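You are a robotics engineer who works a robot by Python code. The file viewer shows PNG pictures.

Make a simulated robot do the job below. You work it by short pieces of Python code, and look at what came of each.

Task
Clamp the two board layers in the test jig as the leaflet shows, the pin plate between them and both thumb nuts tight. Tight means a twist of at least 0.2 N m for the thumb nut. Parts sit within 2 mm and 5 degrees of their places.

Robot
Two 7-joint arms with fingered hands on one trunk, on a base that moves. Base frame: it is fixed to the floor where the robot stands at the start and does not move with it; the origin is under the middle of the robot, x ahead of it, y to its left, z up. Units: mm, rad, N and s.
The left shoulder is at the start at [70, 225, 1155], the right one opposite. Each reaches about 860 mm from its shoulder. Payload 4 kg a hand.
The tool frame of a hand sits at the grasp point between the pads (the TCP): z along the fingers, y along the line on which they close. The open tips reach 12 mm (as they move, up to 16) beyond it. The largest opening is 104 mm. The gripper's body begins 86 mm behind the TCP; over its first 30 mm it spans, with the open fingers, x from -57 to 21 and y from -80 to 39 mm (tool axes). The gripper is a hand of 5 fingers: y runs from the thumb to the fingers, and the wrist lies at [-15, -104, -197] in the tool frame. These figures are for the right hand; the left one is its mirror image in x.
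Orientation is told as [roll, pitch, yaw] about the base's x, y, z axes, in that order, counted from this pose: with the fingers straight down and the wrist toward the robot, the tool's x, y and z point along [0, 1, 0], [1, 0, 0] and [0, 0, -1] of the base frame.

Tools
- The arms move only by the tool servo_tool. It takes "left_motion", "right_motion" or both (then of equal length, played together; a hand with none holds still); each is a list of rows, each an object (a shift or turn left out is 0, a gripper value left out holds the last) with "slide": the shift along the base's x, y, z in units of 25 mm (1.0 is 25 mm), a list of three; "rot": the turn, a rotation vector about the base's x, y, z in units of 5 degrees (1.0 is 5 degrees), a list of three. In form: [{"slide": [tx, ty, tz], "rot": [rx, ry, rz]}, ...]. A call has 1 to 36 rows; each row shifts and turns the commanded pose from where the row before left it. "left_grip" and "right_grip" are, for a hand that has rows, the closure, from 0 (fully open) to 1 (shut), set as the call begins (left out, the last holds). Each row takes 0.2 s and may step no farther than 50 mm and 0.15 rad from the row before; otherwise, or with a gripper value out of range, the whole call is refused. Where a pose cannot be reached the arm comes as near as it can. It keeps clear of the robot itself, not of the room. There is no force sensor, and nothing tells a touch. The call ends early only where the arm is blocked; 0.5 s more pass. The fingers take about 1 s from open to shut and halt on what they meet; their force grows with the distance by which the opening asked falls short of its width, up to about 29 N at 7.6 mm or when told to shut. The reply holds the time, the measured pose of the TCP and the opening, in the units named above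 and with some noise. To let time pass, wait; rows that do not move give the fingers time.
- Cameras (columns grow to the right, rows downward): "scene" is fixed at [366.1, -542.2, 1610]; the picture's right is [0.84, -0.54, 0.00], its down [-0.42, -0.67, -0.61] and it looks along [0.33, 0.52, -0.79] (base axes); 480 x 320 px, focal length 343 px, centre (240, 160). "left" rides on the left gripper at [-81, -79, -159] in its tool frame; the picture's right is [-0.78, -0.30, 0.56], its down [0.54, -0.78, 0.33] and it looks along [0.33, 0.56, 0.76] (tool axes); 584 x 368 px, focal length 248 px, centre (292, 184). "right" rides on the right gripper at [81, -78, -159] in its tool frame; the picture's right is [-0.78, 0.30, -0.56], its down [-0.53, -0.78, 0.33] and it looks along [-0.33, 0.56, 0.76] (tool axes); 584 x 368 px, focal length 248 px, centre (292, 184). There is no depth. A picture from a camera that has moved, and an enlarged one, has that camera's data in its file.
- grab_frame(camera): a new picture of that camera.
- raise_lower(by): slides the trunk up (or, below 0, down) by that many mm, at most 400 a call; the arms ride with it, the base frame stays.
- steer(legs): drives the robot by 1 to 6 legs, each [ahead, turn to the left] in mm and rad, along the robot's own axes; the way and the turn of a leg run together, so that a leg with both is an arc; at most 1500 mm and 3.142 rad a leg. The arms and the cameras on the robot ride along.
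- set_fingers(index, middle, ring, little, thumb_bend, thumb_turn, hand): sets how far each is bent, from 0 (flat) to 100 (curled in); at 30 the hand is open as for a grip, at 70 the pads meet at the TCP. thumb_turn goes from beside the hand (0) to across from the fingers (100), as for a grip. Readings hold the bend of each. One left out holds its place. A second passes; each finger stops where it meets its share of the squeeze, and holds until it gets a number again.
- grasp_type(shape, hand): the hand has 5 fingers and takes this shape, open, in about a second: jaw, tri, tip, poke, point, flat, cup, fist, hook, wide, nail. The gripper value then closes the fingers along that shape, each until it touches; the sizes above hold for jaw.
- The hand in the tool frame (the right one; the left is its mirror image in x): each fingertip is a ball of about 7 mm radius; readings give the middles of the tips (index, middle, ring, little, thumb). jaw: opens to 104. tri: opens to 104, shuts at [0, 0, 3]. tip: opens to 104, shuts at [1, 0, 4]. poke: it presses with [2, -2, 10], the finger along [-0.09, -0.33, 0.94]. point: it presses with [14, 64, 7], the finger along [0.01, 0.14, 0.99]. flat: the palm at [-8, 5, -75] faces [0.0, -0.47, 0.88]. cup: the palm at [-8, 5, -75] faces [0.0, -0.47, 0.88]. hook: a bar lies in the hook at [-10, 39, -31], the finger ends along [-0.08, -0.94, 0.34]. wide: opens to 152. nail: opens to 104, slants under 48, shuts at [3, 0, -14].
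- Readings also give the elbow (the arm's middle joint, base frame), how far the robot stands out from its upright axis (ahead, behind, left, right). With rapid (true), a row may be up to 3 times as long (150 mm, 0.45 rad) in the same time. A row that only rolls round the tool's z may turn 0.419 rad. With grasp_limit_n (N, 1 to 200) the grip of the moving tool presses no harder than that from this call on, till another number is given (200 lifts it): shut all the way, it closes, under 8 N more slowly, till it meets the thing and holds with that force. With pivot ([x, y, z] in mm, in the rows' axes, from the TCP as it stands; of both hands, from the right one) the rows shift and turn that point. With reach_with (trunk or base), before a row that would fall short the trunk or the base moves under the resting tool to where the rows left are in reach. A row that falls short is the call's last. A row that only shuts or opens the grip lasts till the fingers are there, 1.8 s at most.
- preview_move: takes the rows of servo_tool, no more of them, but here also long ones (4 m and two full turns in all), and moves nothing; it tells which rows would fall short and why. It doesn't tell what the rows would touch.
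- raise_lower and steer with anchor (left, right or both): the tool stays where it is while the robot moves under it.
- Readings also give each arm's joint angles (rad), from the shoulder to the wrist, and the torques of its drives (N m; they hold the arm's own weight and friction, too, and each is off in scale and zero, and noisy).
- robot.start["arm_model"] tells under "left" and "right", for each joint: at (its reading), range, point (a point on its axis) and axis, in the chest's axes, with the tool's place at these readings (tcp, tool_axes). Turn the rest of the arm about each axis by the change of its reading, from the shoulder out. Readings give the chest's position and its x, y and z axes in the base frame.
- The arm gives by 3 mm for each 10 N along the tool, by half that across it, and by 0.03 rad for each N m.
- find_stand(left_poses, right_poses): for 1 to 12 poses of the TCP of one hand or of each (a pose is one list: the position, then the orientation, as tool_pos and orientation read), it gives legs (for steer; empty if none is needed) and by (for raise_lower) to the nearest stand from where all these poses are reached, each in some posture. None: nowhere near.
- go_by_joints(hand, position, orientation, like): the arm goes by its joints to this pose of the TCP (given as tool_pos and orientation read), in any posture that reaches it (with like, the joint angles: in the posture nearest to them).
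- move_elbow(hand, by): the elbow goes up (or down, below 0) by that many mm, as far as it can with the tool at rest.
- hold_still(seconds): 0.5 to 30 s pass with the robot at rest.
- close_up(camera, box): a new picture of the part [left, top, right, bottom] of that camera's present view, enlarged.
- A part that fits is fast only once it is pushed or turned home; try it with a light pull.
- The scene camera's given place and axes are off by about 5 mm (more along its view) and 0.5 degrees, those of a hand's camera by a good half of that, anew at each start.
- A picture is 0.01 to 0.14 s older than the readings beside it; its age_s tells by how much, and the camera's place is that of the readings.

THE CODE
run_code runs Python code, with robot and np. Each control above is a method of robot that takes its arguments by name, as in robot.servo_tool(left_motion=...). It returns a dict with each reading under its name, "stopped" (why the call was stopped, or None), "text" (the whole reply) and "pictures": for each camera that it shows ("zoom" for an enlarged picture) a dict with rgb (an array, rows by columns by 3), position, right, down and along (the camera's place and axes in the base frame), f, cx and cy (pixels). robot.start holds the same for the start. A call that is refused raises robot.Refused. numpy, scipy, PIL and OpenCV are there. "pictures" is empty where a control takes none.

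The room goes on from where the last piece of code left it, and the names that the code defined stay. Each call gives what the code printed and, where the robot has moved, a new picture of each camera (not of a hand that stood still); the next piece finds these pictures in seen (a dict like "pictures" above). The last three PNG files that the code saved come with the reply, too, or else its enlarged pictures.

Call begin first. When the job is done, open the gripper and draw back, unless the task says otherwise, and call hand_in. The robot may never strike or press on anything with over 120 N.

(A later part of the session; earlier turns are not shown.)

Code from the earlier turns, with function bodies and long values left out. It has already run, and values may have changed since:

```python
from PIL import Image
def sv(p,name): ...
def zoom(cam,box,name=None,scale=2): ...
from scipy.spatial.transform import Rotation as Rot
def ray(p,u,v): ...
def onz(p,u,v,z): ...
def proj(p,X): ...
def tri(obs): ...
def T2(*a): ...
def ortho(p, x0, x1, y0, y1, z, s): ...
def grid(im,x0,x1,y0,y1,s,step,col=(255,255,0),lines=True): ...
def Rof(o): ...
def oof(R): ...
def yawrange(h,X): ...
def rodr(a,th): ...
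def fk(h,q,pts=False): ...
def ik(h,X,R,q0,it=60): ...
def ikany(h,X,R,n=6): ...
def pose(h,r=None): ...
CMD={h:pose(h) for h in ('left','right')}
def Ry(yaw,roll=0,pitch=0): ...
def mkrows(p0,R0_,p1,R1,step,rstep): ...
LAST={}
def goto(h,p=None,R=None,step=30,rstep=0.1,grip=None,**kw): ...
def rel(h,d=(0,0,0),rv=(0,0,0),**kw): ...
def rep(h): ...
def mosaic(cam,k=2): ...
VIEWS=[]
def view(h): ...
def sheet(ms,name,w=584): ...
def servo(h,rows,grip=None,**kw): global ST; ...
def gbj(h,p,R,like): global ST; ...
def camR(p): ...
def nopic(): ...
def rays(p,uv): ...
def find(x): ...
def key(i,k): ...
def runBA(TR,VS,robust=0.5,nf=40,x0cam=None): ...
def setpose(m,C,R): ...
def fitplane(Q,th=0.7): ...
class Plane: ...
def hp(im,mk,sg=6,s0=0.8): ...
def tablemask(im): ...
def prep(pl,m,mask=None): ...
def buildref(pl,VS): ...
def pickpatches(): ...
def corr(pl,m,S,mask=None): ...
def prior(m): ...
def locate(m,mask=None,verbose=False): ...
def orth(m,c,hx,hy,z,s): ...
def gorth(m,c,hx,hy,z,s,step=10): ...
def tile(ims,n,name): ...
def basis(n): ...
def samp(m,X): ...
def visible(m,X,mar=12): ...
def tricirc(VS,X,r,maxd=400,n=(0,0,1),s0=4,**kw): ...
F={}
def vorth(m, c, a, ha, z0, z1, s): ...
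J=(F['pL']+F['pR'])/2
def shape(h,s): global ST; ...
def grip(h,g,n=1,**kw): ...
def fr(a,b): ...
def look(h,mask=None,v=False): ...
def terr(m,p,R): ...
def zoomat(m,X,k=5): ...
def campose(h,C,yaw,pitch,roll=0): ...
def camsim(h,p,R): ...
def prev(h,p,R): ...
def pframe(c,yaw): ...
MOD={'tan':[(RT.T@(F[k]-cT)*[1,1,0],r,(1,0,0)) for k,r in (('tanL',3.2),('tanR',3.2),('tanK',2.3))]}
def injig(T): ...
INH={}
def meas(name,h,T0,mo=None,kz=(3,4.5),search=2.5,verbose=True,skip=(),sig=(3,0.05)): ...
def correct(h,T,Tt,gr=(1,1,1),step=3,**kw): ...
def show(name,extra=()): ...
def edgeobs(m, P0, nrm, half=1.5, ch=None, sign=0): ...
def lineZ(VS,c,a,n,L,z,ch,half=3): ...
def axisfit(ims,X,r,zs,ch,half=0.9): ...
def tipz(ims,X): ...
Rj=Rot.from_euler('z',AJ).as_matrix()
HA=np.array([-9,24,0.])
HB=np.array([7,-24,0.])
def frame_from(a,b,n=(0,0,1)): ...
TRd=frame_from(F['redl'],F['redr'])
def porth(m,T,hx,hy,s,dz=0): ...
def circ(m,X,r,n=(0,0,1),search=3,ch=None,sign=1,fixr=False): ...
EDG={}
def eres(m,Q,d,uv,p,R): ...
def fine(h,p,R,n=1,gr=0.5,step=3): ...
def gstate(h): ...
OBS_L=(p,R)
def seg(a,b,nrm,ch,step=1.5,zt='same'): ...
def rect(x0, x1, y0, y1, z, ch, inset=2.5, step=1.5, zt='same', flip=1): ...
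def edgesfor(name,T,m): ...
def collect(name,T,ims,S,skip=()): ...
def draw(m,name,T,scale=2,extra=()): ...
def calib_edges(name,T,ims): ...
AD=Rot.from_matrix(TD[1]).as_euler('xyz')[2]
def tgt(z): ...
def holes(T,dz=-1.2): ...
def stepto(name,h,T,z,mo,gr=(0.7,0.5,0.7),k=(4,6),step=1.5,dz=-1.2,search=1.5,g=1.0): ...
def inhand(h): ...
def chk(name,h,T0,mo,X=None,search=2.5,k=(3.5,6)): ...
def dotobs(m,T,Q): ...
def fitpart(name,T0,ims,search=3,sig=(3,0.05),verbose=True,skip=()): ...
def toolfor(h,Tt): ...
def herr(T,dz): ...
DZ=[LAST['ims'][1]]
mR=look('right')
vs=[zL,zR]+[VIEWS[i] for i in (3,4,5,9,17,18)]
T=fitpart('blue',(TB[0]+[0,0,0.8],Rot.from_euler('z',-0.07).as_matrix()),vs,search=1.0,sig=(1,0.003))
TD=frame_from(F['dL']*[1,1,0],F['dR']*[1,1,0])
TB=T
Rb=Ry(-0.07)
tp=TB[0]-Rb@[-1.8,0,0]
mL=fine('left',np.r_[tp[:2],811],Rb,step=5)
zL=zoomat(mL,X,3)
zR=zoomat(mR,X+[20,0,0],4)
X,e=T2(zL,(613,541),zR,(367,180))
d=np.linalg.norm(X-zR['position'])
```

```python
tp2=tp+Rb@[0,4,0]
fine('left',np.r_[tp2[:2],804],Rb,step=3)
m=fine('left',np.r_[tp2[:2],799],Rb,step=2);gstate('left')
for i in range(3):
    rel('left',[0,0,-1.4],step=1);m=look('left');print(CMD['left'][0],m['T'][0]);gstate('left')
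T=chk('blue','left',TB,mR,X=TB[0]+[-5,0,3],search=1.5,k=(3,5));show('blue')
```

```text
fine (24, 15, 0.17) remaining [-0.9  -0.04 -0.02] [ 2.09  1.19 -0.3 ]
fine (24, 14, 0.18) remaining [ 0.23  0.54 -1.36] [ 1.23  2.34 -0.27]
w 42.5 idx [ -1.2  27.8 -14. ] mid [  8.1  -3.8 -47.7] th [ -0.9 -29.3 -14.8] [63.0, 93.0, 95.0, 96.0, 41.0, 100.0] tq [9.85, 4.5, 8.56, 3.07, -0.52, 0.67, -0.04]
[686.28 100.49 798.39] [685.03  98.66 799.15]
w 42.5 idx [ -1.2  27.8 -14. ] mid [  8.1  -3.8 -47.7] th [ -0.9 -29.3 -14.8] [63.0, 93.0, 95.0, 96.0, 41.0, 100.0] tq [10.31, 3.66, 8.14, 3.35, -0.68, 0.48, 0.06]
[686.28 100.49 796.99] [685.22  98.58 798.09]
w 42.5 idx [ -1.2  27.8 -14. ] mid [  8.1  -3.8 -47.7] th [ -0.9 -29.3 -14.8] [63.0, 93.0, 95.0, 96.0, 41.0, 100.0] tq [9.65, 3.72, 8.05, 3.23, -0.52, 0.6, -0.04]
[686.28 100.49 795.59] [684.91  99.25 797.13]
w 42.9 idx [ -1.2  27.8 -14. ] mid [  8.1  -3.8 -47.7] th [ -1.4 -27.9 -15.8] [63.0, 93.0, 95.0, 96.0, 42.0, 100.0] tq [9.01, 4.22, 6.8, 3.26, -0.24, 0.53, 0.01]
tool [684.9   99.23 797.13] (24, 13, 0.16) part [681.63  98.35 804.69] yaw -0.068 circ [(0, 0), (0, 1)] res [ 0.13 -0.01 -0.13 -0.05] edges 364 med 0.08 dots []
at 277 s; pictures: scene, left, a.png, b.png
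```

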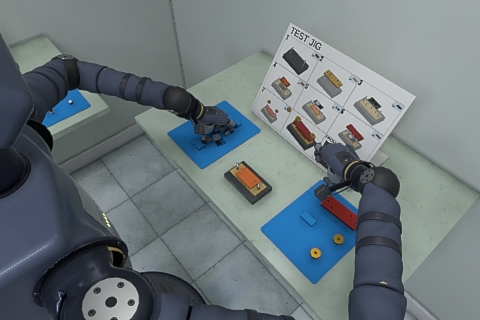

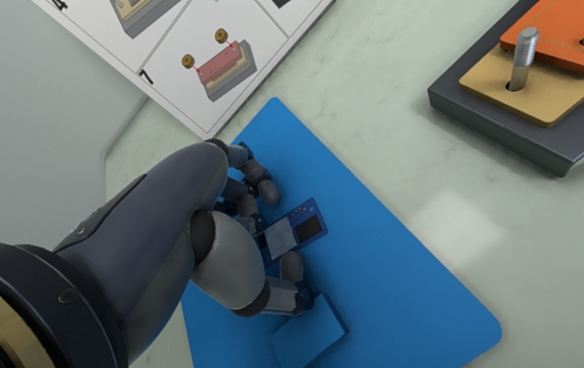

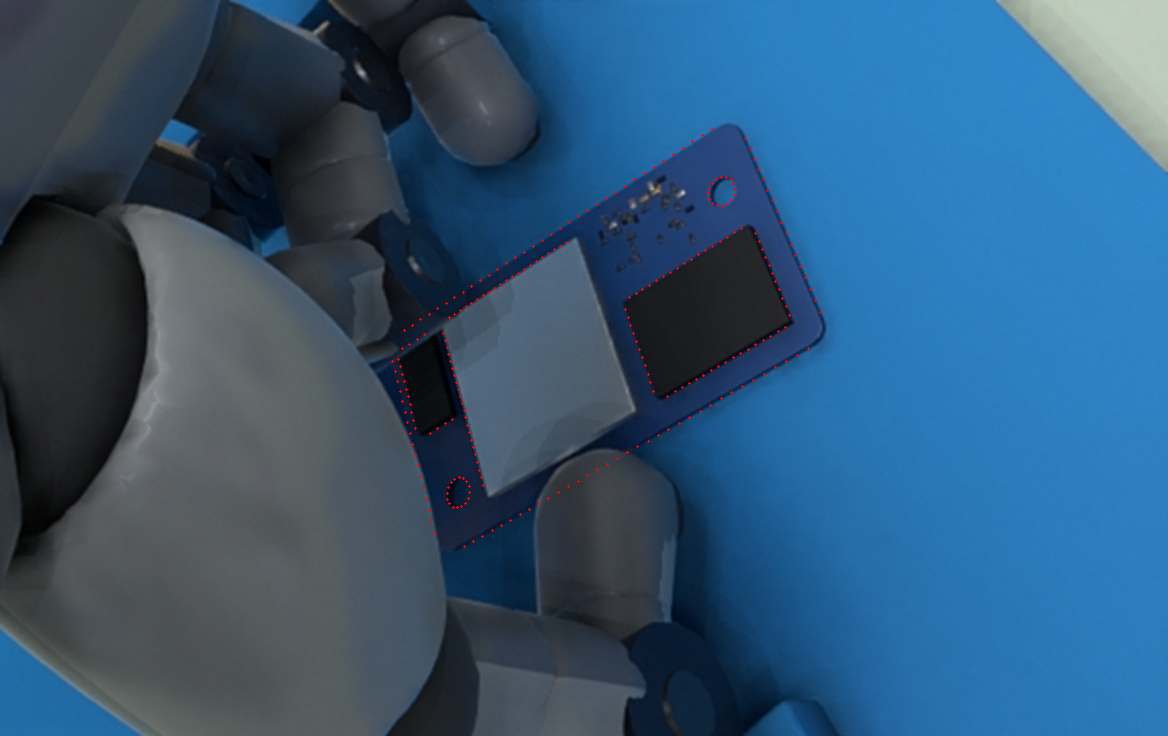

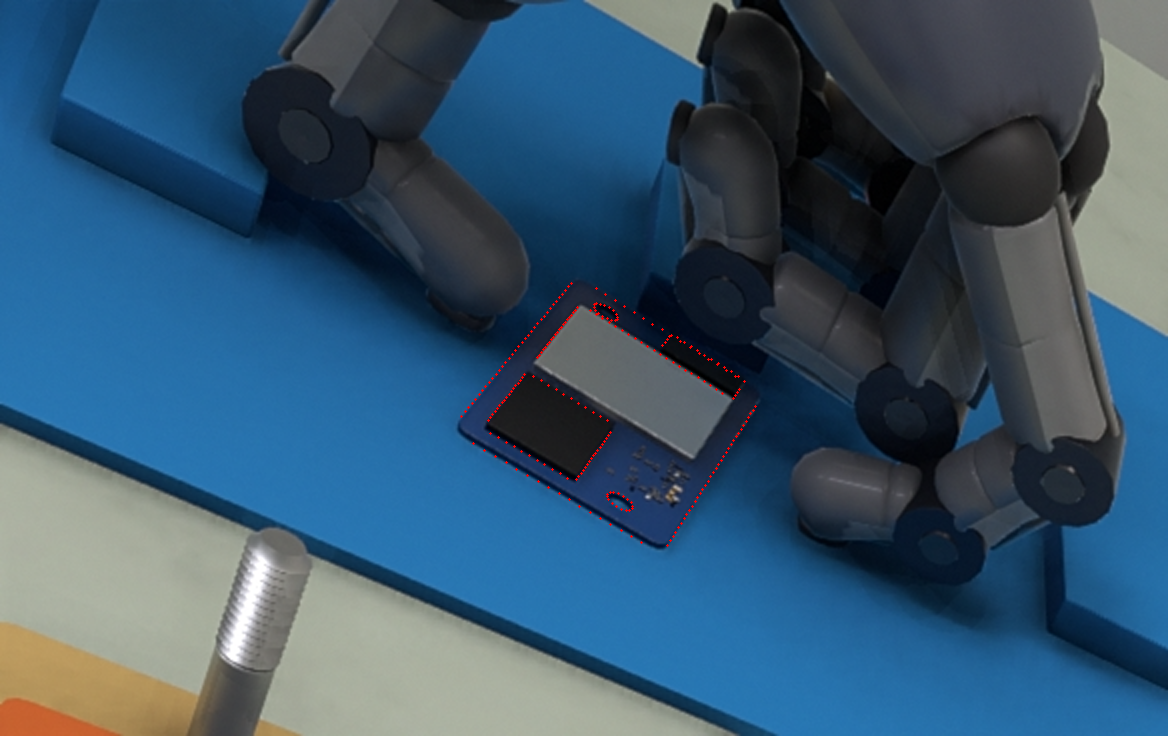

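```python
rel('left',[0.3,0.8,-1.3],step=1);gstate('left')
grip('left',1.0,grasp_limit_n=5);servo('left',[{'slide':[0,0,0]}]*7);gstate('left')
T=chk('blue','left',(TB[0]+[2,0,0],TB[1]),mR,search=3,k=(4,6));print(INH['left']);show('blue')
```

```text
w 42.8 idx [ -1.2  27.8 -14. ] mid [  8.1  -3.8 -47.7] th [ -3.3 -29.8 -15.2] [63.0, 93.0, 95.0, 96.0, 42.0, 100.0] tq [8.13, 3.48, 6.12, 2.88, -0.02, 0.38, -0.05]
w 24.6 idx [ -3.4  18.8 -14.2] mid [  9.1  -2.9 -56.9] th [ -1.4 -21.2 -15.4] [71.0, 100.0, 100.0, 100.0, 50.0, 100.0] tq [8.33, 4.48, 6.41, 2.96, -0.23, 0.16, -0.02]
tool [685.8  100.37 796.21] (24, 13, 0.22) part [685.26  98.01 804.64] yaw -0.092 circ [(0, 0), (0, 1), (1, 1)] res [ 0.   -0.06 -0.14 -0.08 -0.05  0.01] edges 338 med 0.11 dots []
(array([-2.4 , -0.34, -8.43]), array([[-0.02,  1.  ,  0.  ],
       [ 1.  ,  0.02,  0.01],
       [ 0.01,  0.  , -1.  ]]))
at 280 s; pictures: scene, left, a.png, b.png
```

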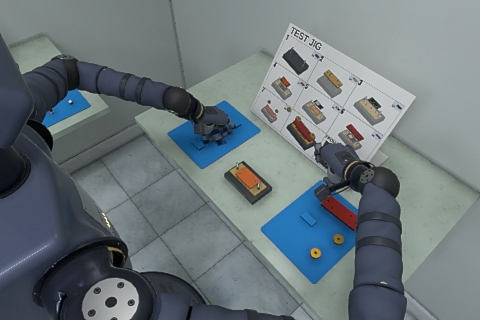

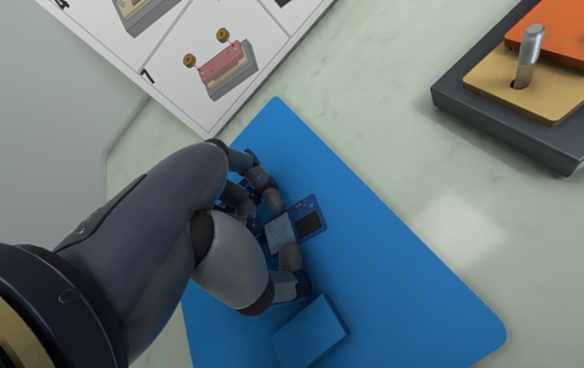

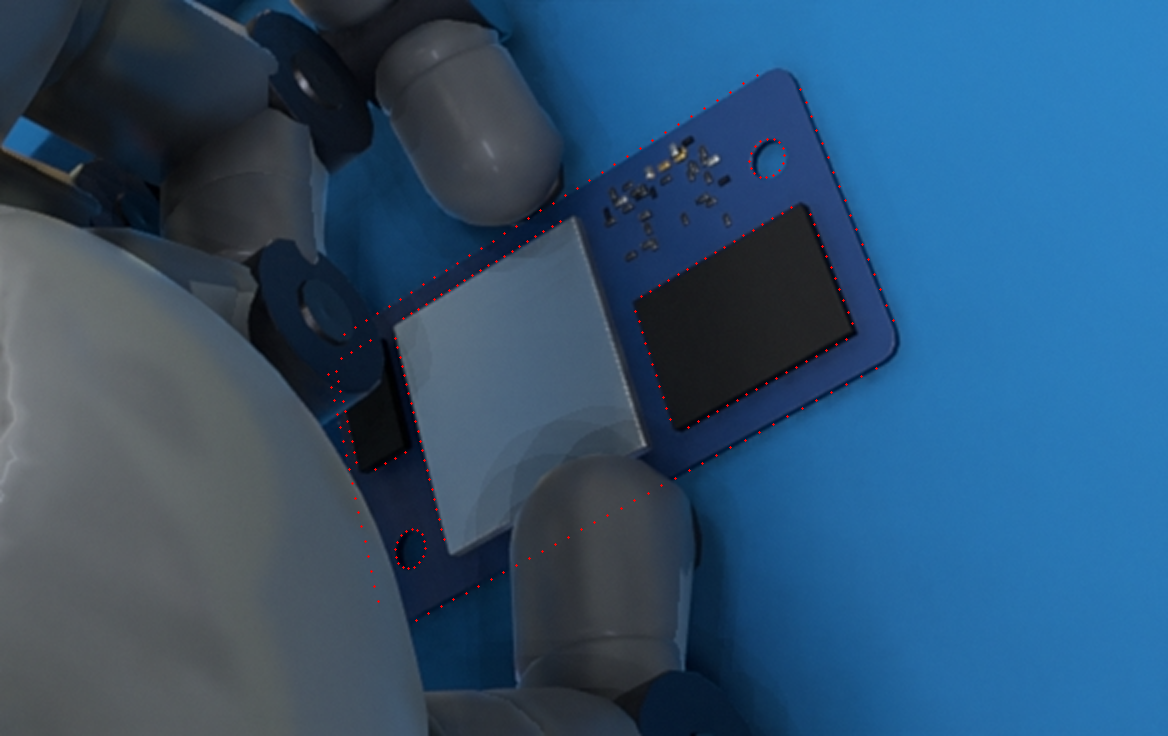

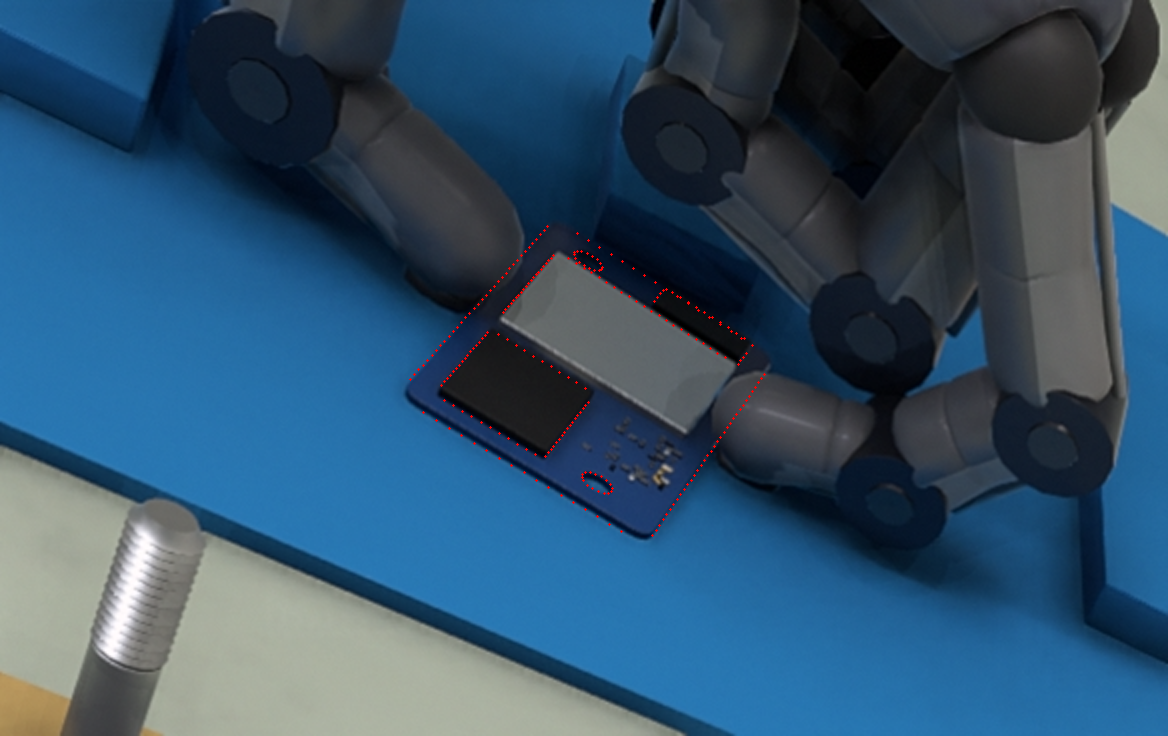

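```python
rel('left',[0,0,6],step=1.5);gstate('left')
T=chk('blue','left',inhand('left'),mR,search=2.5,k=(4,6));print(INH['left'])
if T[0][2]>806:
    rel('left',[0,0,12],step=3);gstate('left')
    T=chk('blue','left',inhand('left'),mR,search=2.5,k=(4,6));print(INH['left'])
show('blue')
```

```text
w 23.6 idx [ -2.3  19.4 -12.1] mid [  9.1  -2.9 -56.9] th [ -2.2 -21.  -14.7] [71.0, 100.0, 100.0, 100.0, 50.0, 100.0] tq [11.2, 4.2, 8.7, 3.6, -0.56, 0.5, 0.08]
tool [685.07  99.34 800.46] (24, 14, 0.15) part [684.23  96.8  808.42] yaw -0.092 circ [(0, 0), (0, 1), (1, 0)] res [-0.01  0.01 -0.02 -0.06 -0.03  0.04] edges 331 med 0.06 dots []
(array([-2.6 , -0.64, -7.96]), array([[-0.02,  1.  , -0.04],
       [ 1.  ,  0.02,  0.02],
       [ 0.02, -0.04, -1.  ]]))
w 23.6 idx [ -2.3  19.4 -12.1] mid [  9.1  -2.9 -56.9] th [ -2.2 -21.  -14.7] [71.0, 100.0, 100.0, 100.0, 50.0, 100.0] tq [10.87, 3.88, 8.66, 3.18, -0.5, 0.47, -0.03]
tool [685.53  99.69 812.33] (25, 16, 0.14) part [684.79  97.24 820.2 ] yaw -0.092 circ [(0, 0), (0, 1), (1, 0), (1, 1)] res [-0.11 -0.06 -0.06 -0.05 -0.09  0.04 -0.04 -0.  ] edges 346 med 0.07 dots []
(array([-2.5 , -0.54, -7.87]), array([[-0.02,  1.  , -0.05],
       [ 1.  ,  0.02,  0.02],
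       [ 0.02, -0.05, -1.  ]]))
at 282 s; pictures: scene, left, a.png, b.png
```

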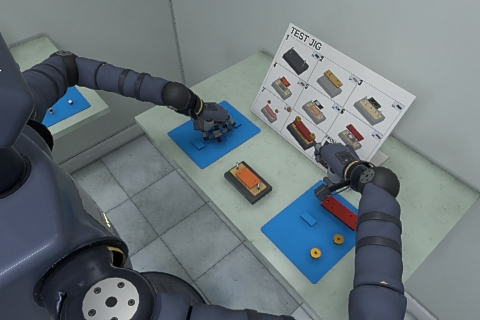

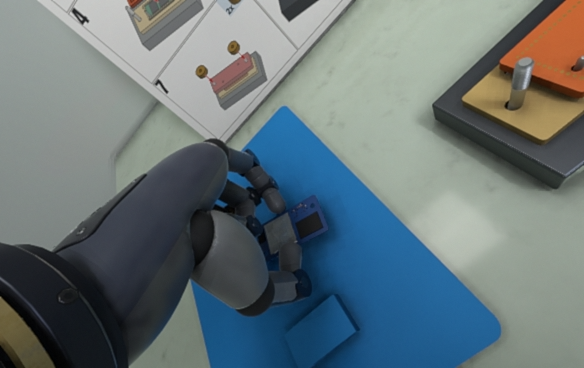

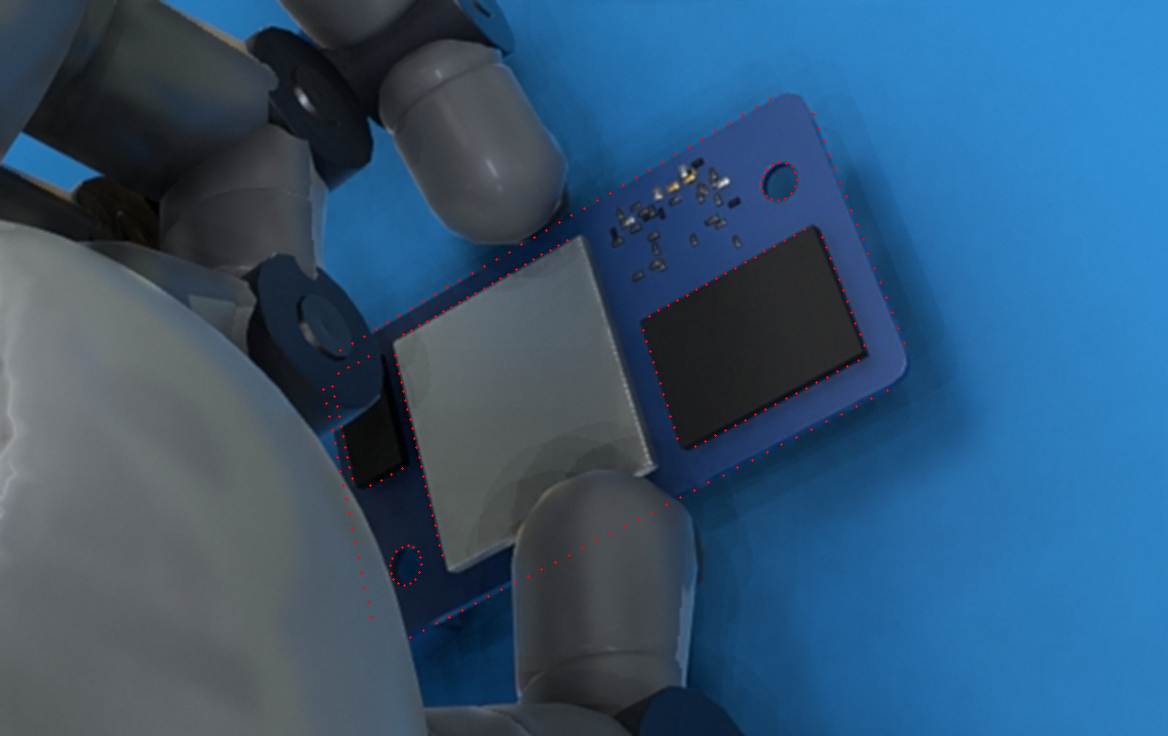

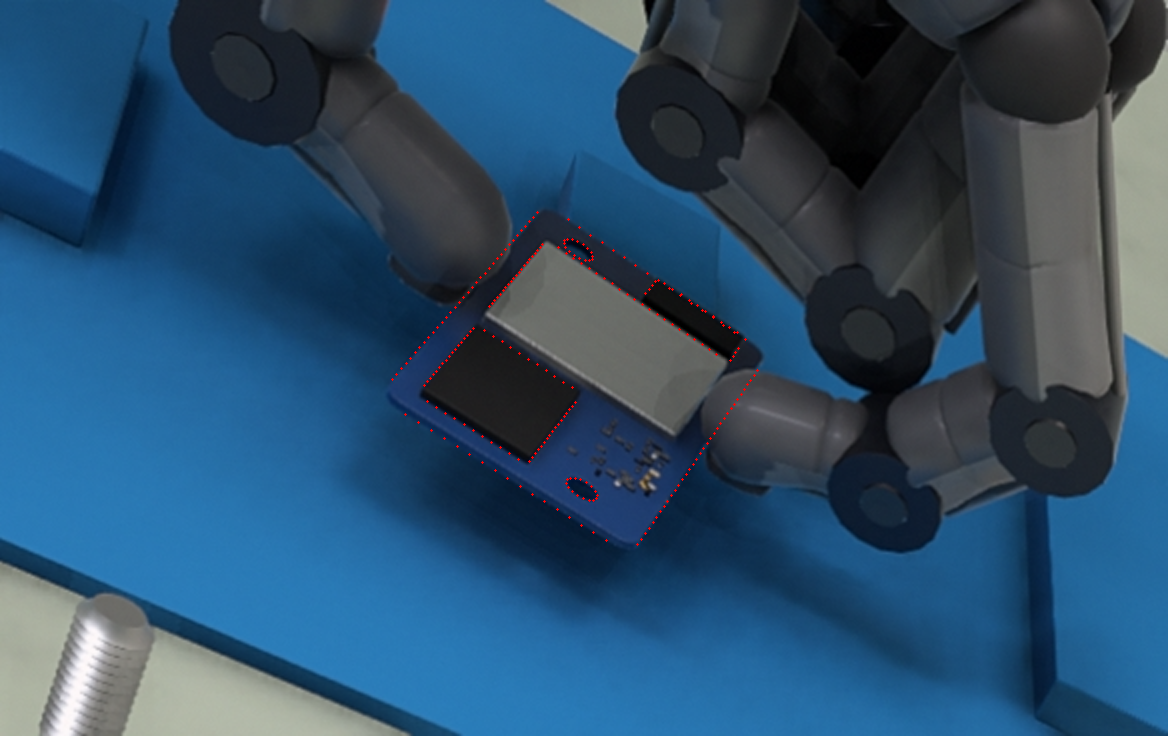

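```python
goto('left',[680,80,868],Ry(0.05),step=7,rstep=0.03)
goto('left',np.r_[TD[0][:2]+[0,3.5],868],Ry(AD+0.02),step=13);gstate('left')
mR=look('right',v=True)
T=chk('blue','left',inhand('left'),mR,search=2.5,k=(4,6));holes(T)
assert LAST['q'].count('(')>=1
T=stepto('blue','left',T,851,mR,gr=(1,1,1),step=4,search=2)
T=stepto('blue','left',T,846.5,mR,g=0.7)
T=stepto('blue','left',T,844,mR,g=0.6,step=0.8,gr=(0.5,0.3,0.5))
show('blue',[F['dL'],F['dR'],F['pL'],F['pR']])
```

```text
w 23.6 idx [ -2.3  19.4 -12.1] mid [  9.1  -2.9 -56.9] th [ -2.2 -21.  -14.7] [71.0, 100.0, 100.0, 100.0, 50.0, 100.0] tq [12.63, -0.92, 8.31, 2.84, -0.75, 0.32, -0.03]
loc right (41, 79, 0.09) corr [ 0.19 -0.35 -0.56 -0.02 -0.34  0.69]
tool [669.52 -90.82 868.17] (25, 67, 0.07) part [669.28 -93.45 875.82] yaw 0.141 circ [(0, 1), (1, 1)] res [-0.01 -0.07  0.18 -0.25] edges 382 med 0.07 dots []
   holeL err [-1.36 -0.01] z 876.77  holeR err [-1.47  0.13] z 872.52  tilt [82.47 17.96 -8.4 ]
tool [670.11 -91.3  842.68] (20, 57, 0.07) part [669.74 -93.24 850.25] yaw 0.138 circ [(0, 1), (1, 1)] res [-0.12 -0.11  0.15 -0.41] edges 347 med 0.08 dots []
   holeL err [-0.81  0.15] z 849.27  holeR err [-0.97  0.08] z 848.81  tilt [ 12.68  -9.42 -10.28]
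tool [671.3  -91.67 838.66] (21, 56, 0.08) part [670.87 -93.71 846.54] yaw 0.139 circ [(0, 0), (0, 1), (1, 1)] res [-0.01  0.02 -0.07 -0.12  0.08 -0.28] edges 360 med 0.07 dots []
   holeL err [ 0.22 -0.49] z 845.54  holeR err [ 0.07 -0.55] z 845.14  tilt [  8.5   -0.33 -10.03]
tool [671.97 -92.   837.12] (21, 55, 0.07) part [671.53 -93.92 844.96] yaw 0.147 circ [(0, 0), (0, 1), (1, 1)] res [-0.03  0.07 -0.06 -0.1   0.12 -0.34] edges 350 med 0.07 dots []
   holeL err [ 0.65 -0.88] z 843.70  holeR err [ 0.88 -0.81] z 843.82  tilt [-1.84 -2.22 -1.95]
at 292 s; pictures: scene, left, a.png, b.png
```

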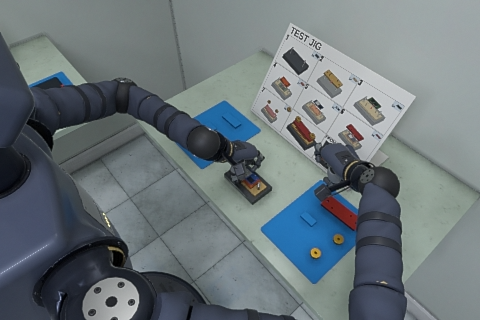

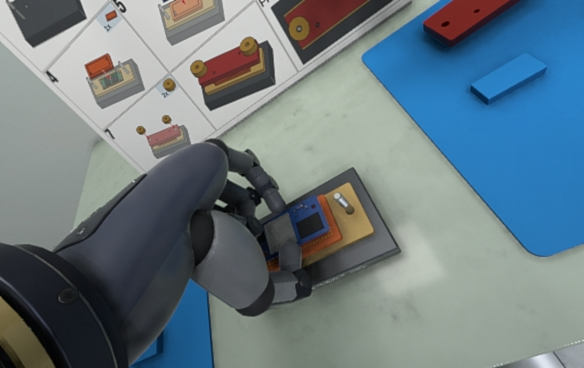

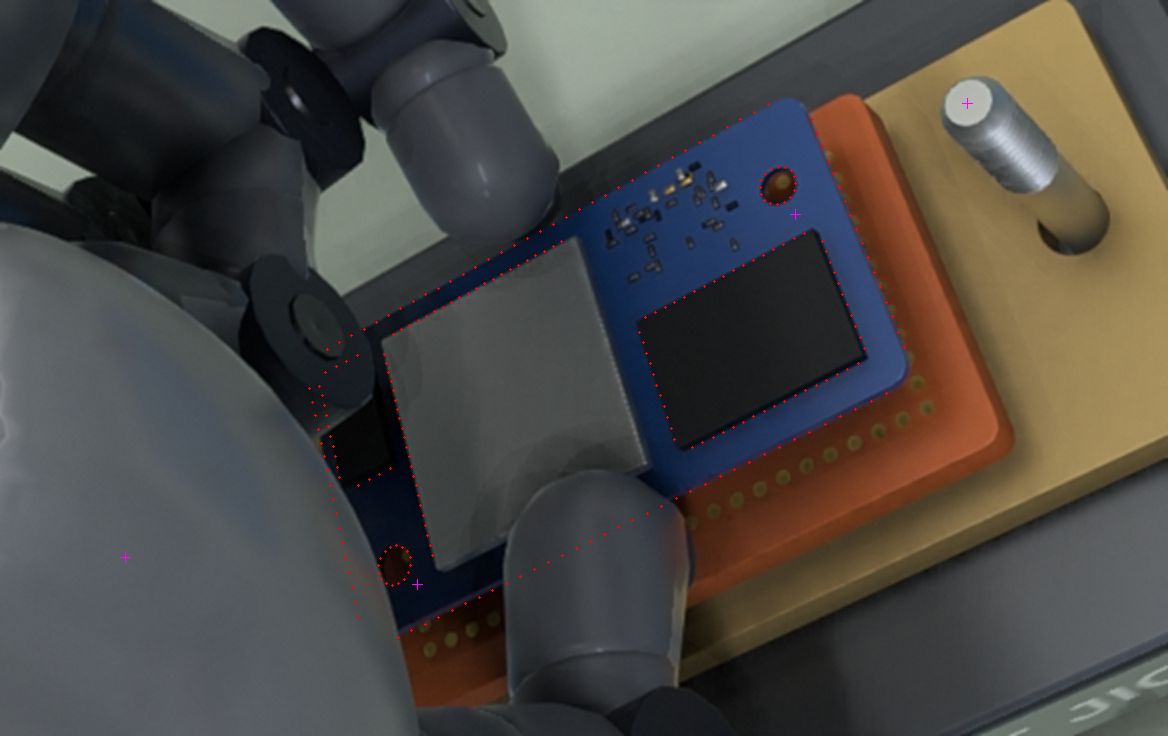

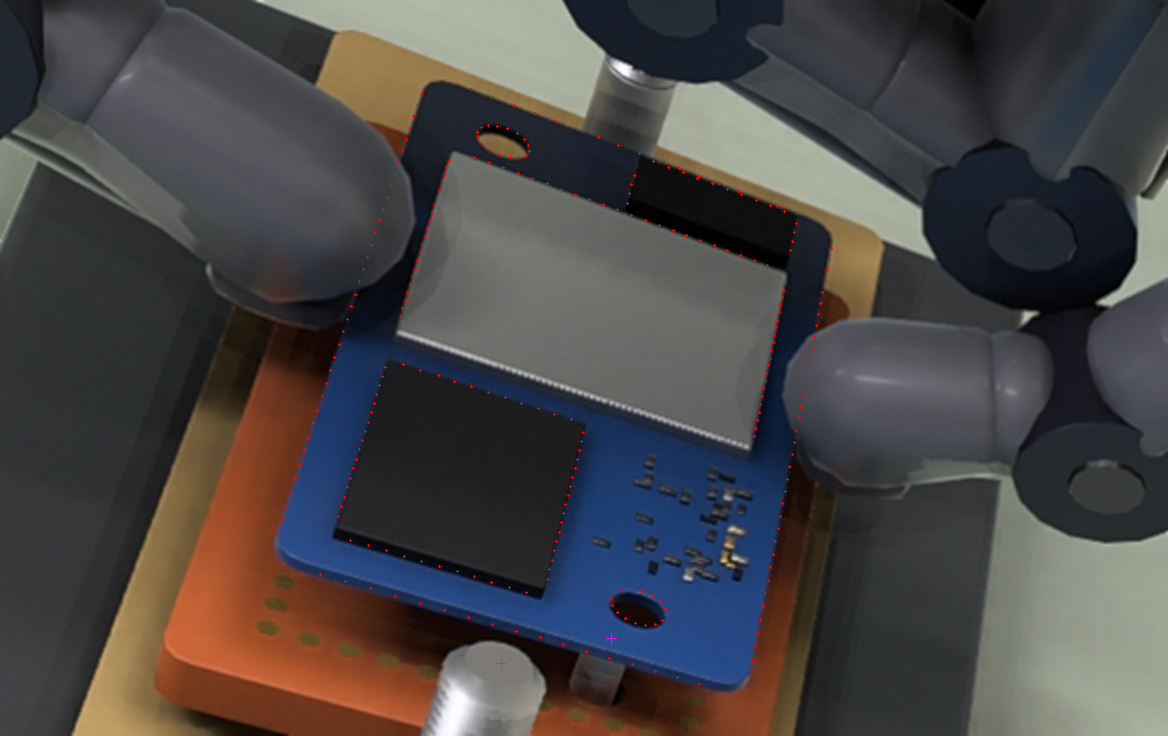

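```python
for i in range(4):
    T=stepto('blue','left',T,843.3,mR,g=0.7,step=0.8,gr=(0.3,0.2,0.2))
    if herr(T,-1.2)<0.5: break
if herr(T,-1.2)<0.6:
    for z in (840.8,838.5):
        T=stepto('blue','left',T,z,mR,g=0.4,step=0.8,gr=(0.2,0.2,0.3))
        if abs(Rot.from_matrix(Rj.T@T[1]).as_rotvec()[0])>0.04: break
show('blue',[F['dL'],F['dR'],F['pL'],F['pR']])
```

```text
tool [670.47 -90.98 835.6 ] (21, 53, 0.07) part [670.04 -92.9  843.41] yaw 0.147 circ [(0, 0), (0, 1), (1, 1)] res [ 0.04  0.05 -0.07 -0.12  0.12 -0.37] edges 351 med 0.08 dots []
   holeL err [-0.67  0.35] z 842.12  holeR err [-0.43  0.42] z 842.30  tilt [-2.08 -4.86 -1.94]
tool [671.42 -91.41 835.02] (21, 53, 0.07) part [671.   -93.33 842.81] yaw 0.147 circ [(0, 0), (0, 1), (1, 1)] res [ 0.05  0.06 -0.05 -0.11  0.13 -0.34] edges 351 med 0.08 dots []
   holeL err [ 0.22 -0.21] z 841.56  holeR err [ 0.44 -0.15] z 841.65  tilt [-1.42 -1.75 -2.09]
tool [671.32 -91.27 833.08] (20, 53, 0.07) part [670.94 -93.18 840.87] yaw 0.141 circ [(0, 0), (0, 1), (1, 1)] res [ 0.02  0.04 -0.04 -0.07  0.06 -0.26] edges 359 med 0.07 dots []
   holeL err [0.31 0.  ] z 839.85  holeR err [ 0.25 -0.02] z 839.50  tilt [ 5.34  6.09 -8.02]
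tool [671.47 -91.32 831.27] (21, 52, 0.07) part [671.1  -93.26 839.04] yaw 0.141 circ [(0, 1), (1, 0), (1, 1)] res [ 0.01 -0.1  -0.02  0.    0.05 -0.19] edges 377 med 0.09 dots []
   holeL err [ 0.46 -0.1 ] z 837.99  holeR err [ 0.39 -0.13] z 837.71  tilt [ 2.83  9.17 -8.2 ]
at 295 s; pictures: scene, left, a.png, b.png
```

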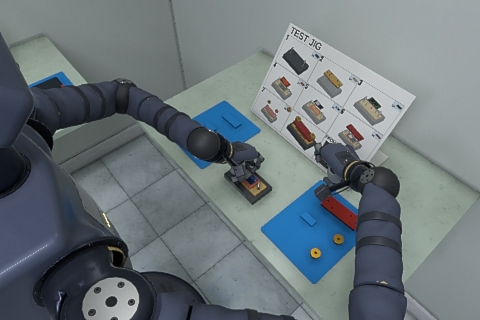

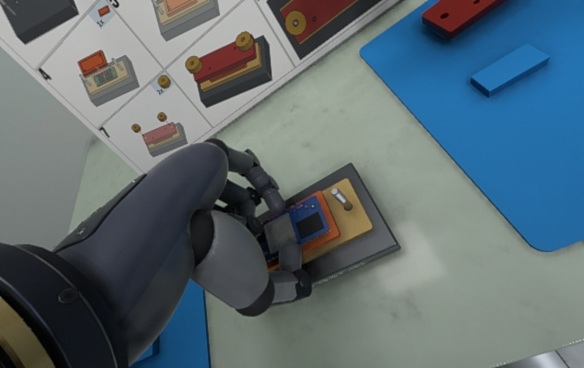

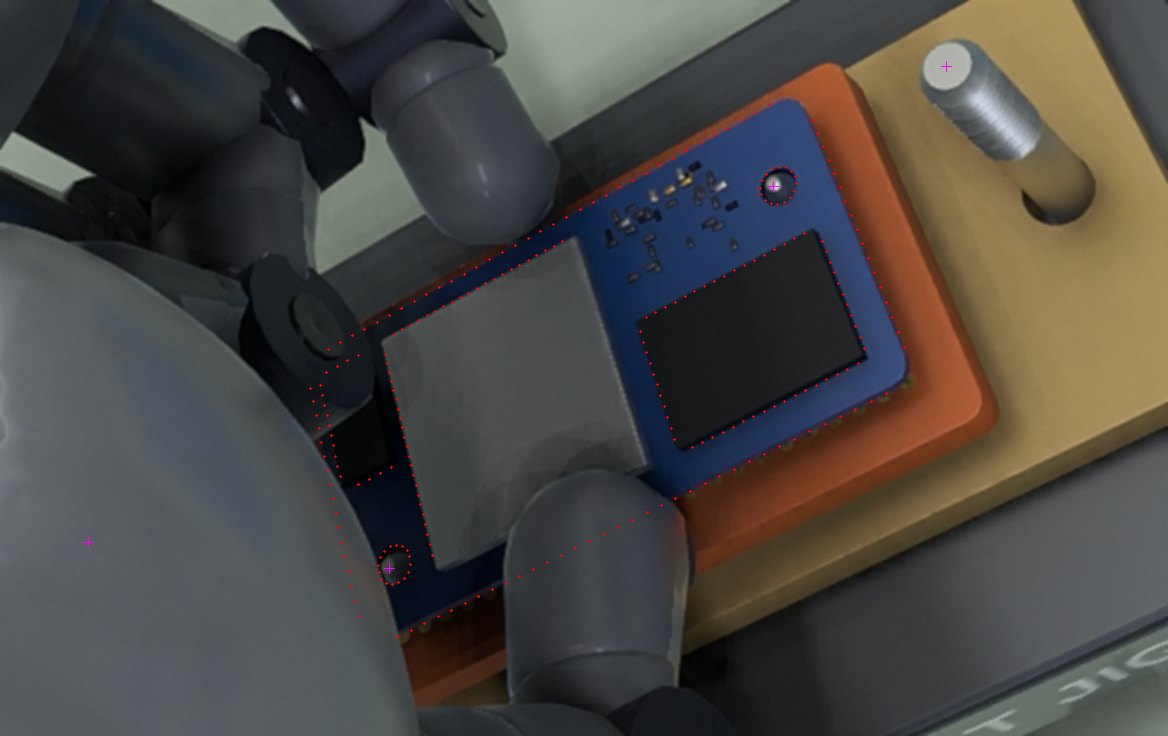

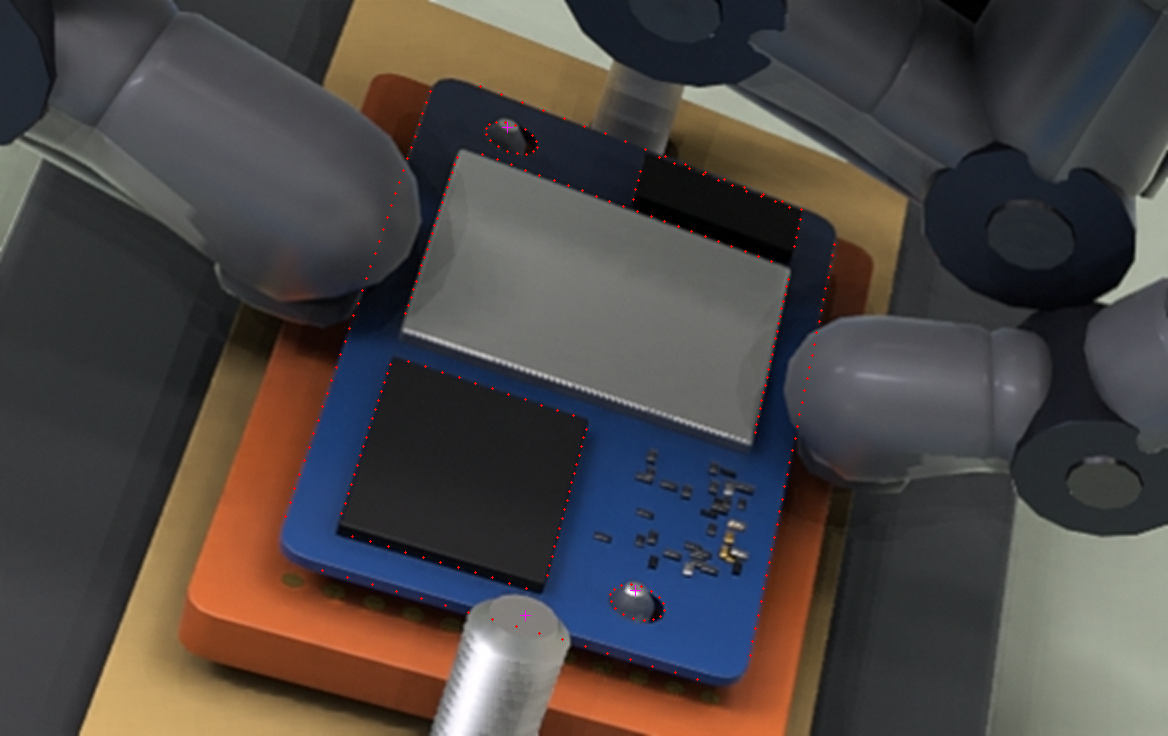

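```python
T=stepto('blue','left',T,836.5,mR,g=0.3,step=0.8,gr=(0.2,0.2,0.2));gstate('left')
grip('left',0.63);gstate('left')
rel('left',[0,0,20],step=5);rel('left',[0,0,35],step=12)
T=chk('blue','left',tgt(835.3),mR,search=1.2,k=(4.5,6));holes(T)
show('blue',[F['dL'],F['dR'],F['pL'],F['pR']])
```

```text
tool [671.72 -91.58 828.68] (20, 52, 0.08) part [671.38 -93.42 836.08] yaw 0.149 circ [(0, 0), (0, 1)] res [ 0.09  0.03  0.03 -0.05] edges 380 med 0.08 dots []
   holeL err [ 0.54 -0.35] z 835.54  holeR err [ 0.85 -0.24] z 834.22  tilt [26.88  1.4  -0.26]
w 23.9 idx [ -2.3  19.4 -12.1] mid [  9.1  -2.9 -56.9] th [ -2.2 -21.  -14.7] [71.0, 100.0, 100.0, 100.0, 50.0, 100.0] tq [11.52, 0.58, 7.57, 3.43, -0.99, 0.35, 0.05]
w 37.9 idx [ -1.   26.1 -13. ] mid [  8.8  -4.4 -47.9] th [ -2.2 -26.4 -14.6] [65.0, 93.0, 97.0, 97.0, 45.0, 100.0] tq [11.45, -0.22, 7.89, 4.39, -0.84, 0.3, 0.02]
tool [670.98 -91.95 883.3 ] (26, 76, 0.07) part [671.2  -93.02 835.21] yaw 0.149 circ [(0, 1)] res [-0.02 -0.02] edges 414 med 0.04 dots []
   holeL err [0.41 0.04] z 833.90  holeR err [0.73 0.13] z 834.12  tilt [-6.   4.3 -0.1]
at 300 s; pictures: scene, left, a.png, b.png
```

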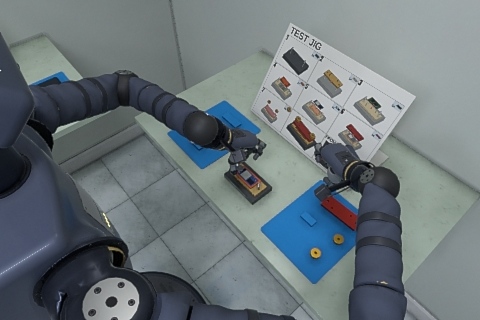

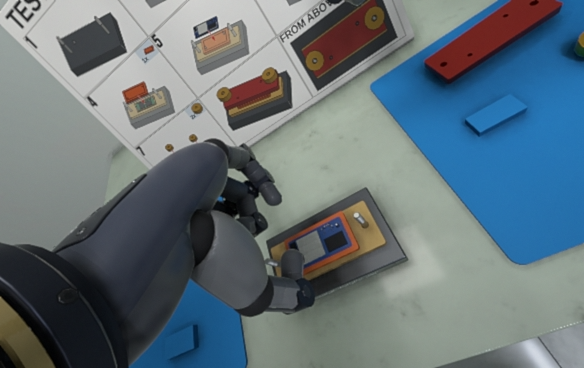

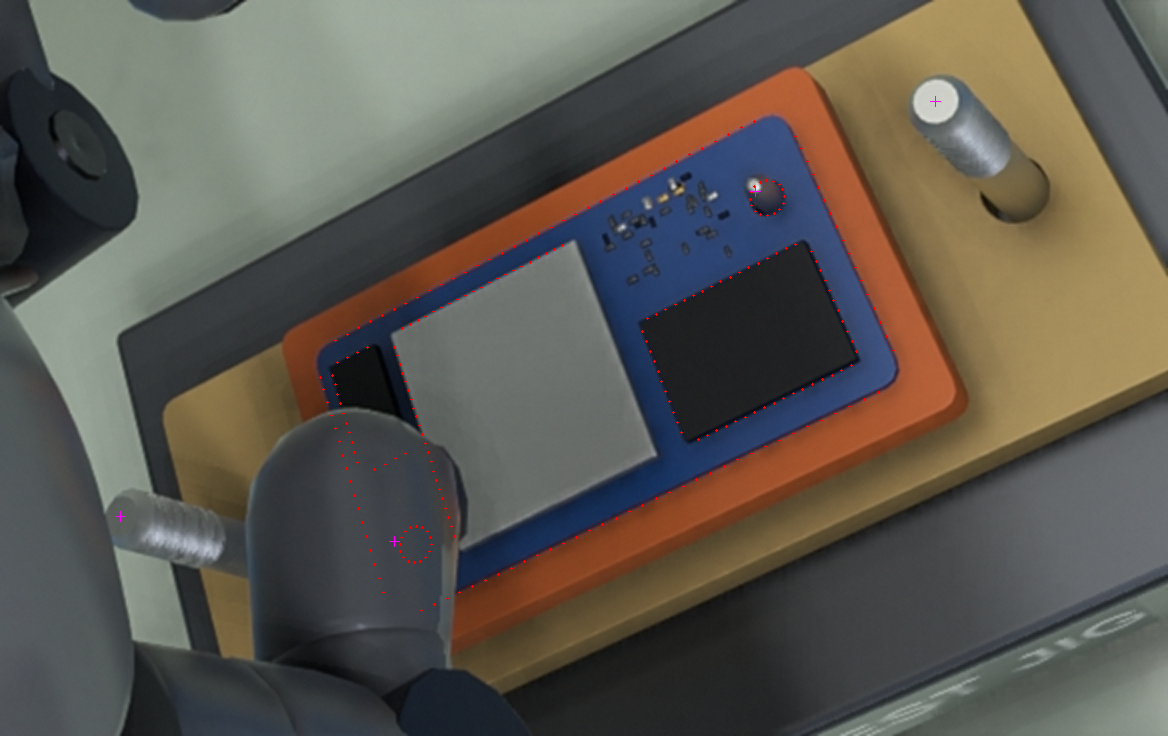

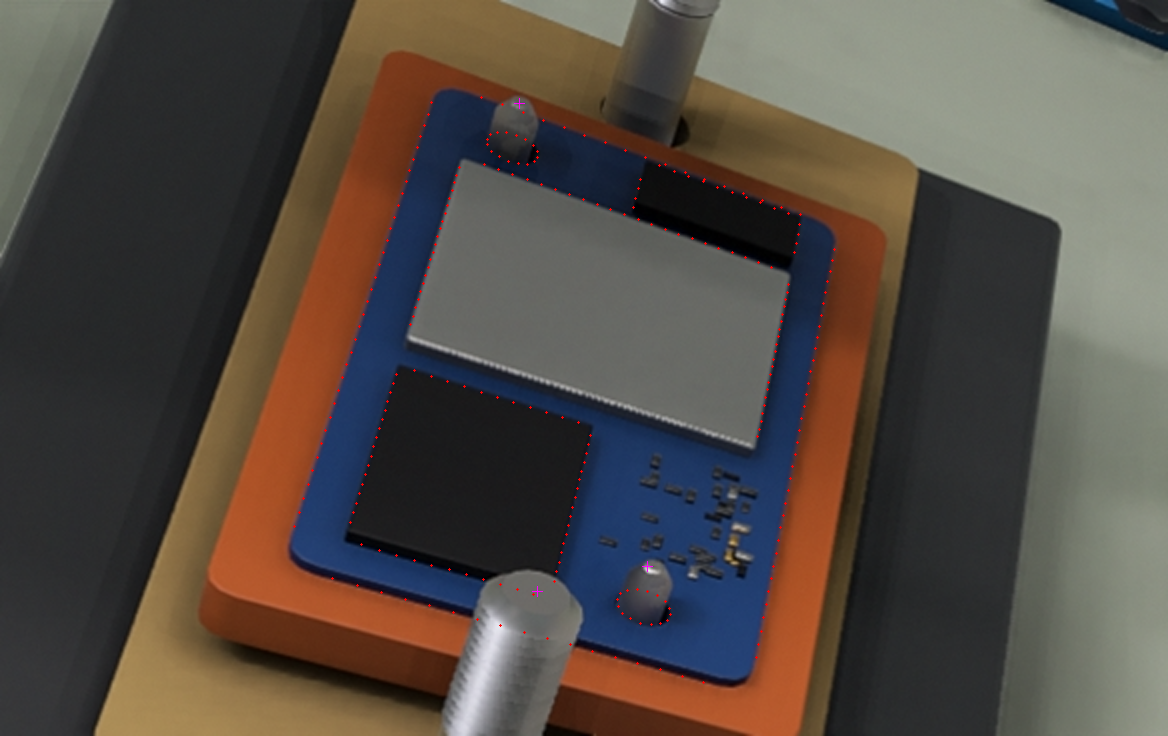

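```python
goto('left',[690,0,910],Ry(-0.4));goto('left',*OBS_L);rep('left')
CMD['right']=(CMD['right'][0]+[0,3.5,1.5],CMD['right'][1])
shape('right','tri');grip('right',0.4);gstate('right')
yR=Rot.from_matrix(TRd[1]).as_euler('xyz')[2]
goto('right',[815,-305,890],Ry(yR));rep('right')
MOD['red']=[(np.array([0,45,0.]),3.3,(1,0,0)),(np.array([0,-45,0.]),3.3,(1,0,0)),(HA,2.15,(1,0,0)),(HB,2.15,(1,0,0))]
EDG['red']=rect(-20,20,-54,54,0,(-1,0,0.5),inset=4,step=2,zt=None)
mL=look('left',v=True)
T=chk('red','right',TRd,mL,search=1.5,k=(3,6));calib_edges('red',T,LAST['ims']+[VIEWS[i] for i in (12,13,14,22)]);show('red')
```

```text
left pos [761.2  54.6 898.2] ori [-0.005, -0.352, -1.056] err [ 0.25 -2.06 -0.95] [-4.06  3.09 -7.72] w 37.6 q [ 1.02  0.78 -1.05  1.47  1.88 -0.88 -0.87]
w 62.2 idx [ 8.5 37.7  3.9] mid [-8.4 37.7  3.7] th [  0.  -38.8   3.4] [46.0, 46.0, 95.0, 96.0, 46.0, 99.0] tq [18.82, 2.25, 9.82, 0.25, 0.28, 0.43, 0.18]
right pos [ 816.2 -304.7  890.3] ori [0.002, -0.001, 0.196] err [1.2 0.3 0.3] [ 2.16 -0.58 -8.21] w 62.4 q [ 1.46  0.9  -1.63  1.76  0.94 -1.03  0.99]
loc left (86, 64, 0.13) corr [-0.76  0.5   0.04 -0.   -1.07  0.71]
tool [ 815.9  -304.8   890.02] (13, 34, 0.14) part [ 825.67 -309.12  819.13] yaw 0.208 circ [(0, 0), (0, 1), (0, 2), (0, 3), (1, 0), (1, 1), (1, 2), (1, 3)] res [ 0.55  0.21  0.1  -0.09  0.47  0.14  0.25 -0.   -0.01 -0.01  0.01  0.61  0.01  0.26 -0.02  0.47] edges 127 med 0.03 dots []
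0 [1. 0.] 0.44:-0.02 0.63:0.02 0.67:0.23 0.67:0.19 0.68:0.15 0.75:0.22
2 [0. 1.] 0.03:0.52 0.12:0.44
3 [ 0. -1.] 0.29:0.15 0.48:0.14 0.55:0.20 0.62:0.13 2.62:-0.21
[(0, 0, 3.26, [-0.07, 0.52]), (0, 1, 3.31, [-0.14, 0.08]), (0, 2, 2.17, [-0.09, 0.46]), (0, 3, 2.17, [-0.13, 0.27]), (1, 0, 3.24, [-0.01, 0.03]), (1, 1, 3.22, [0.01, -1.4]), (1, 2, 2.1, [0.01, -0.47]), (1, 3, 2.07, [-0.01, -0.97]), (2, 2, 2.01, [-0.04, 0.53]), (3, 0, 3.15, [-0.05, 0.61]), (3, 1, 3.14, [0.03, 0.24]), (3, 2, 2.05, [-0.03, 0.56]), (4, 1, 3.19, [0.11, 0.35]), (4, 2, 2.01, [0.03, 0.56]), (5, 1, 3.13, [-0.04, 0.15]), (5, 2, 1.99, [-0.02, 0.44])]
at 309 s; pictures: scene, right, left, a.png, b.png
```

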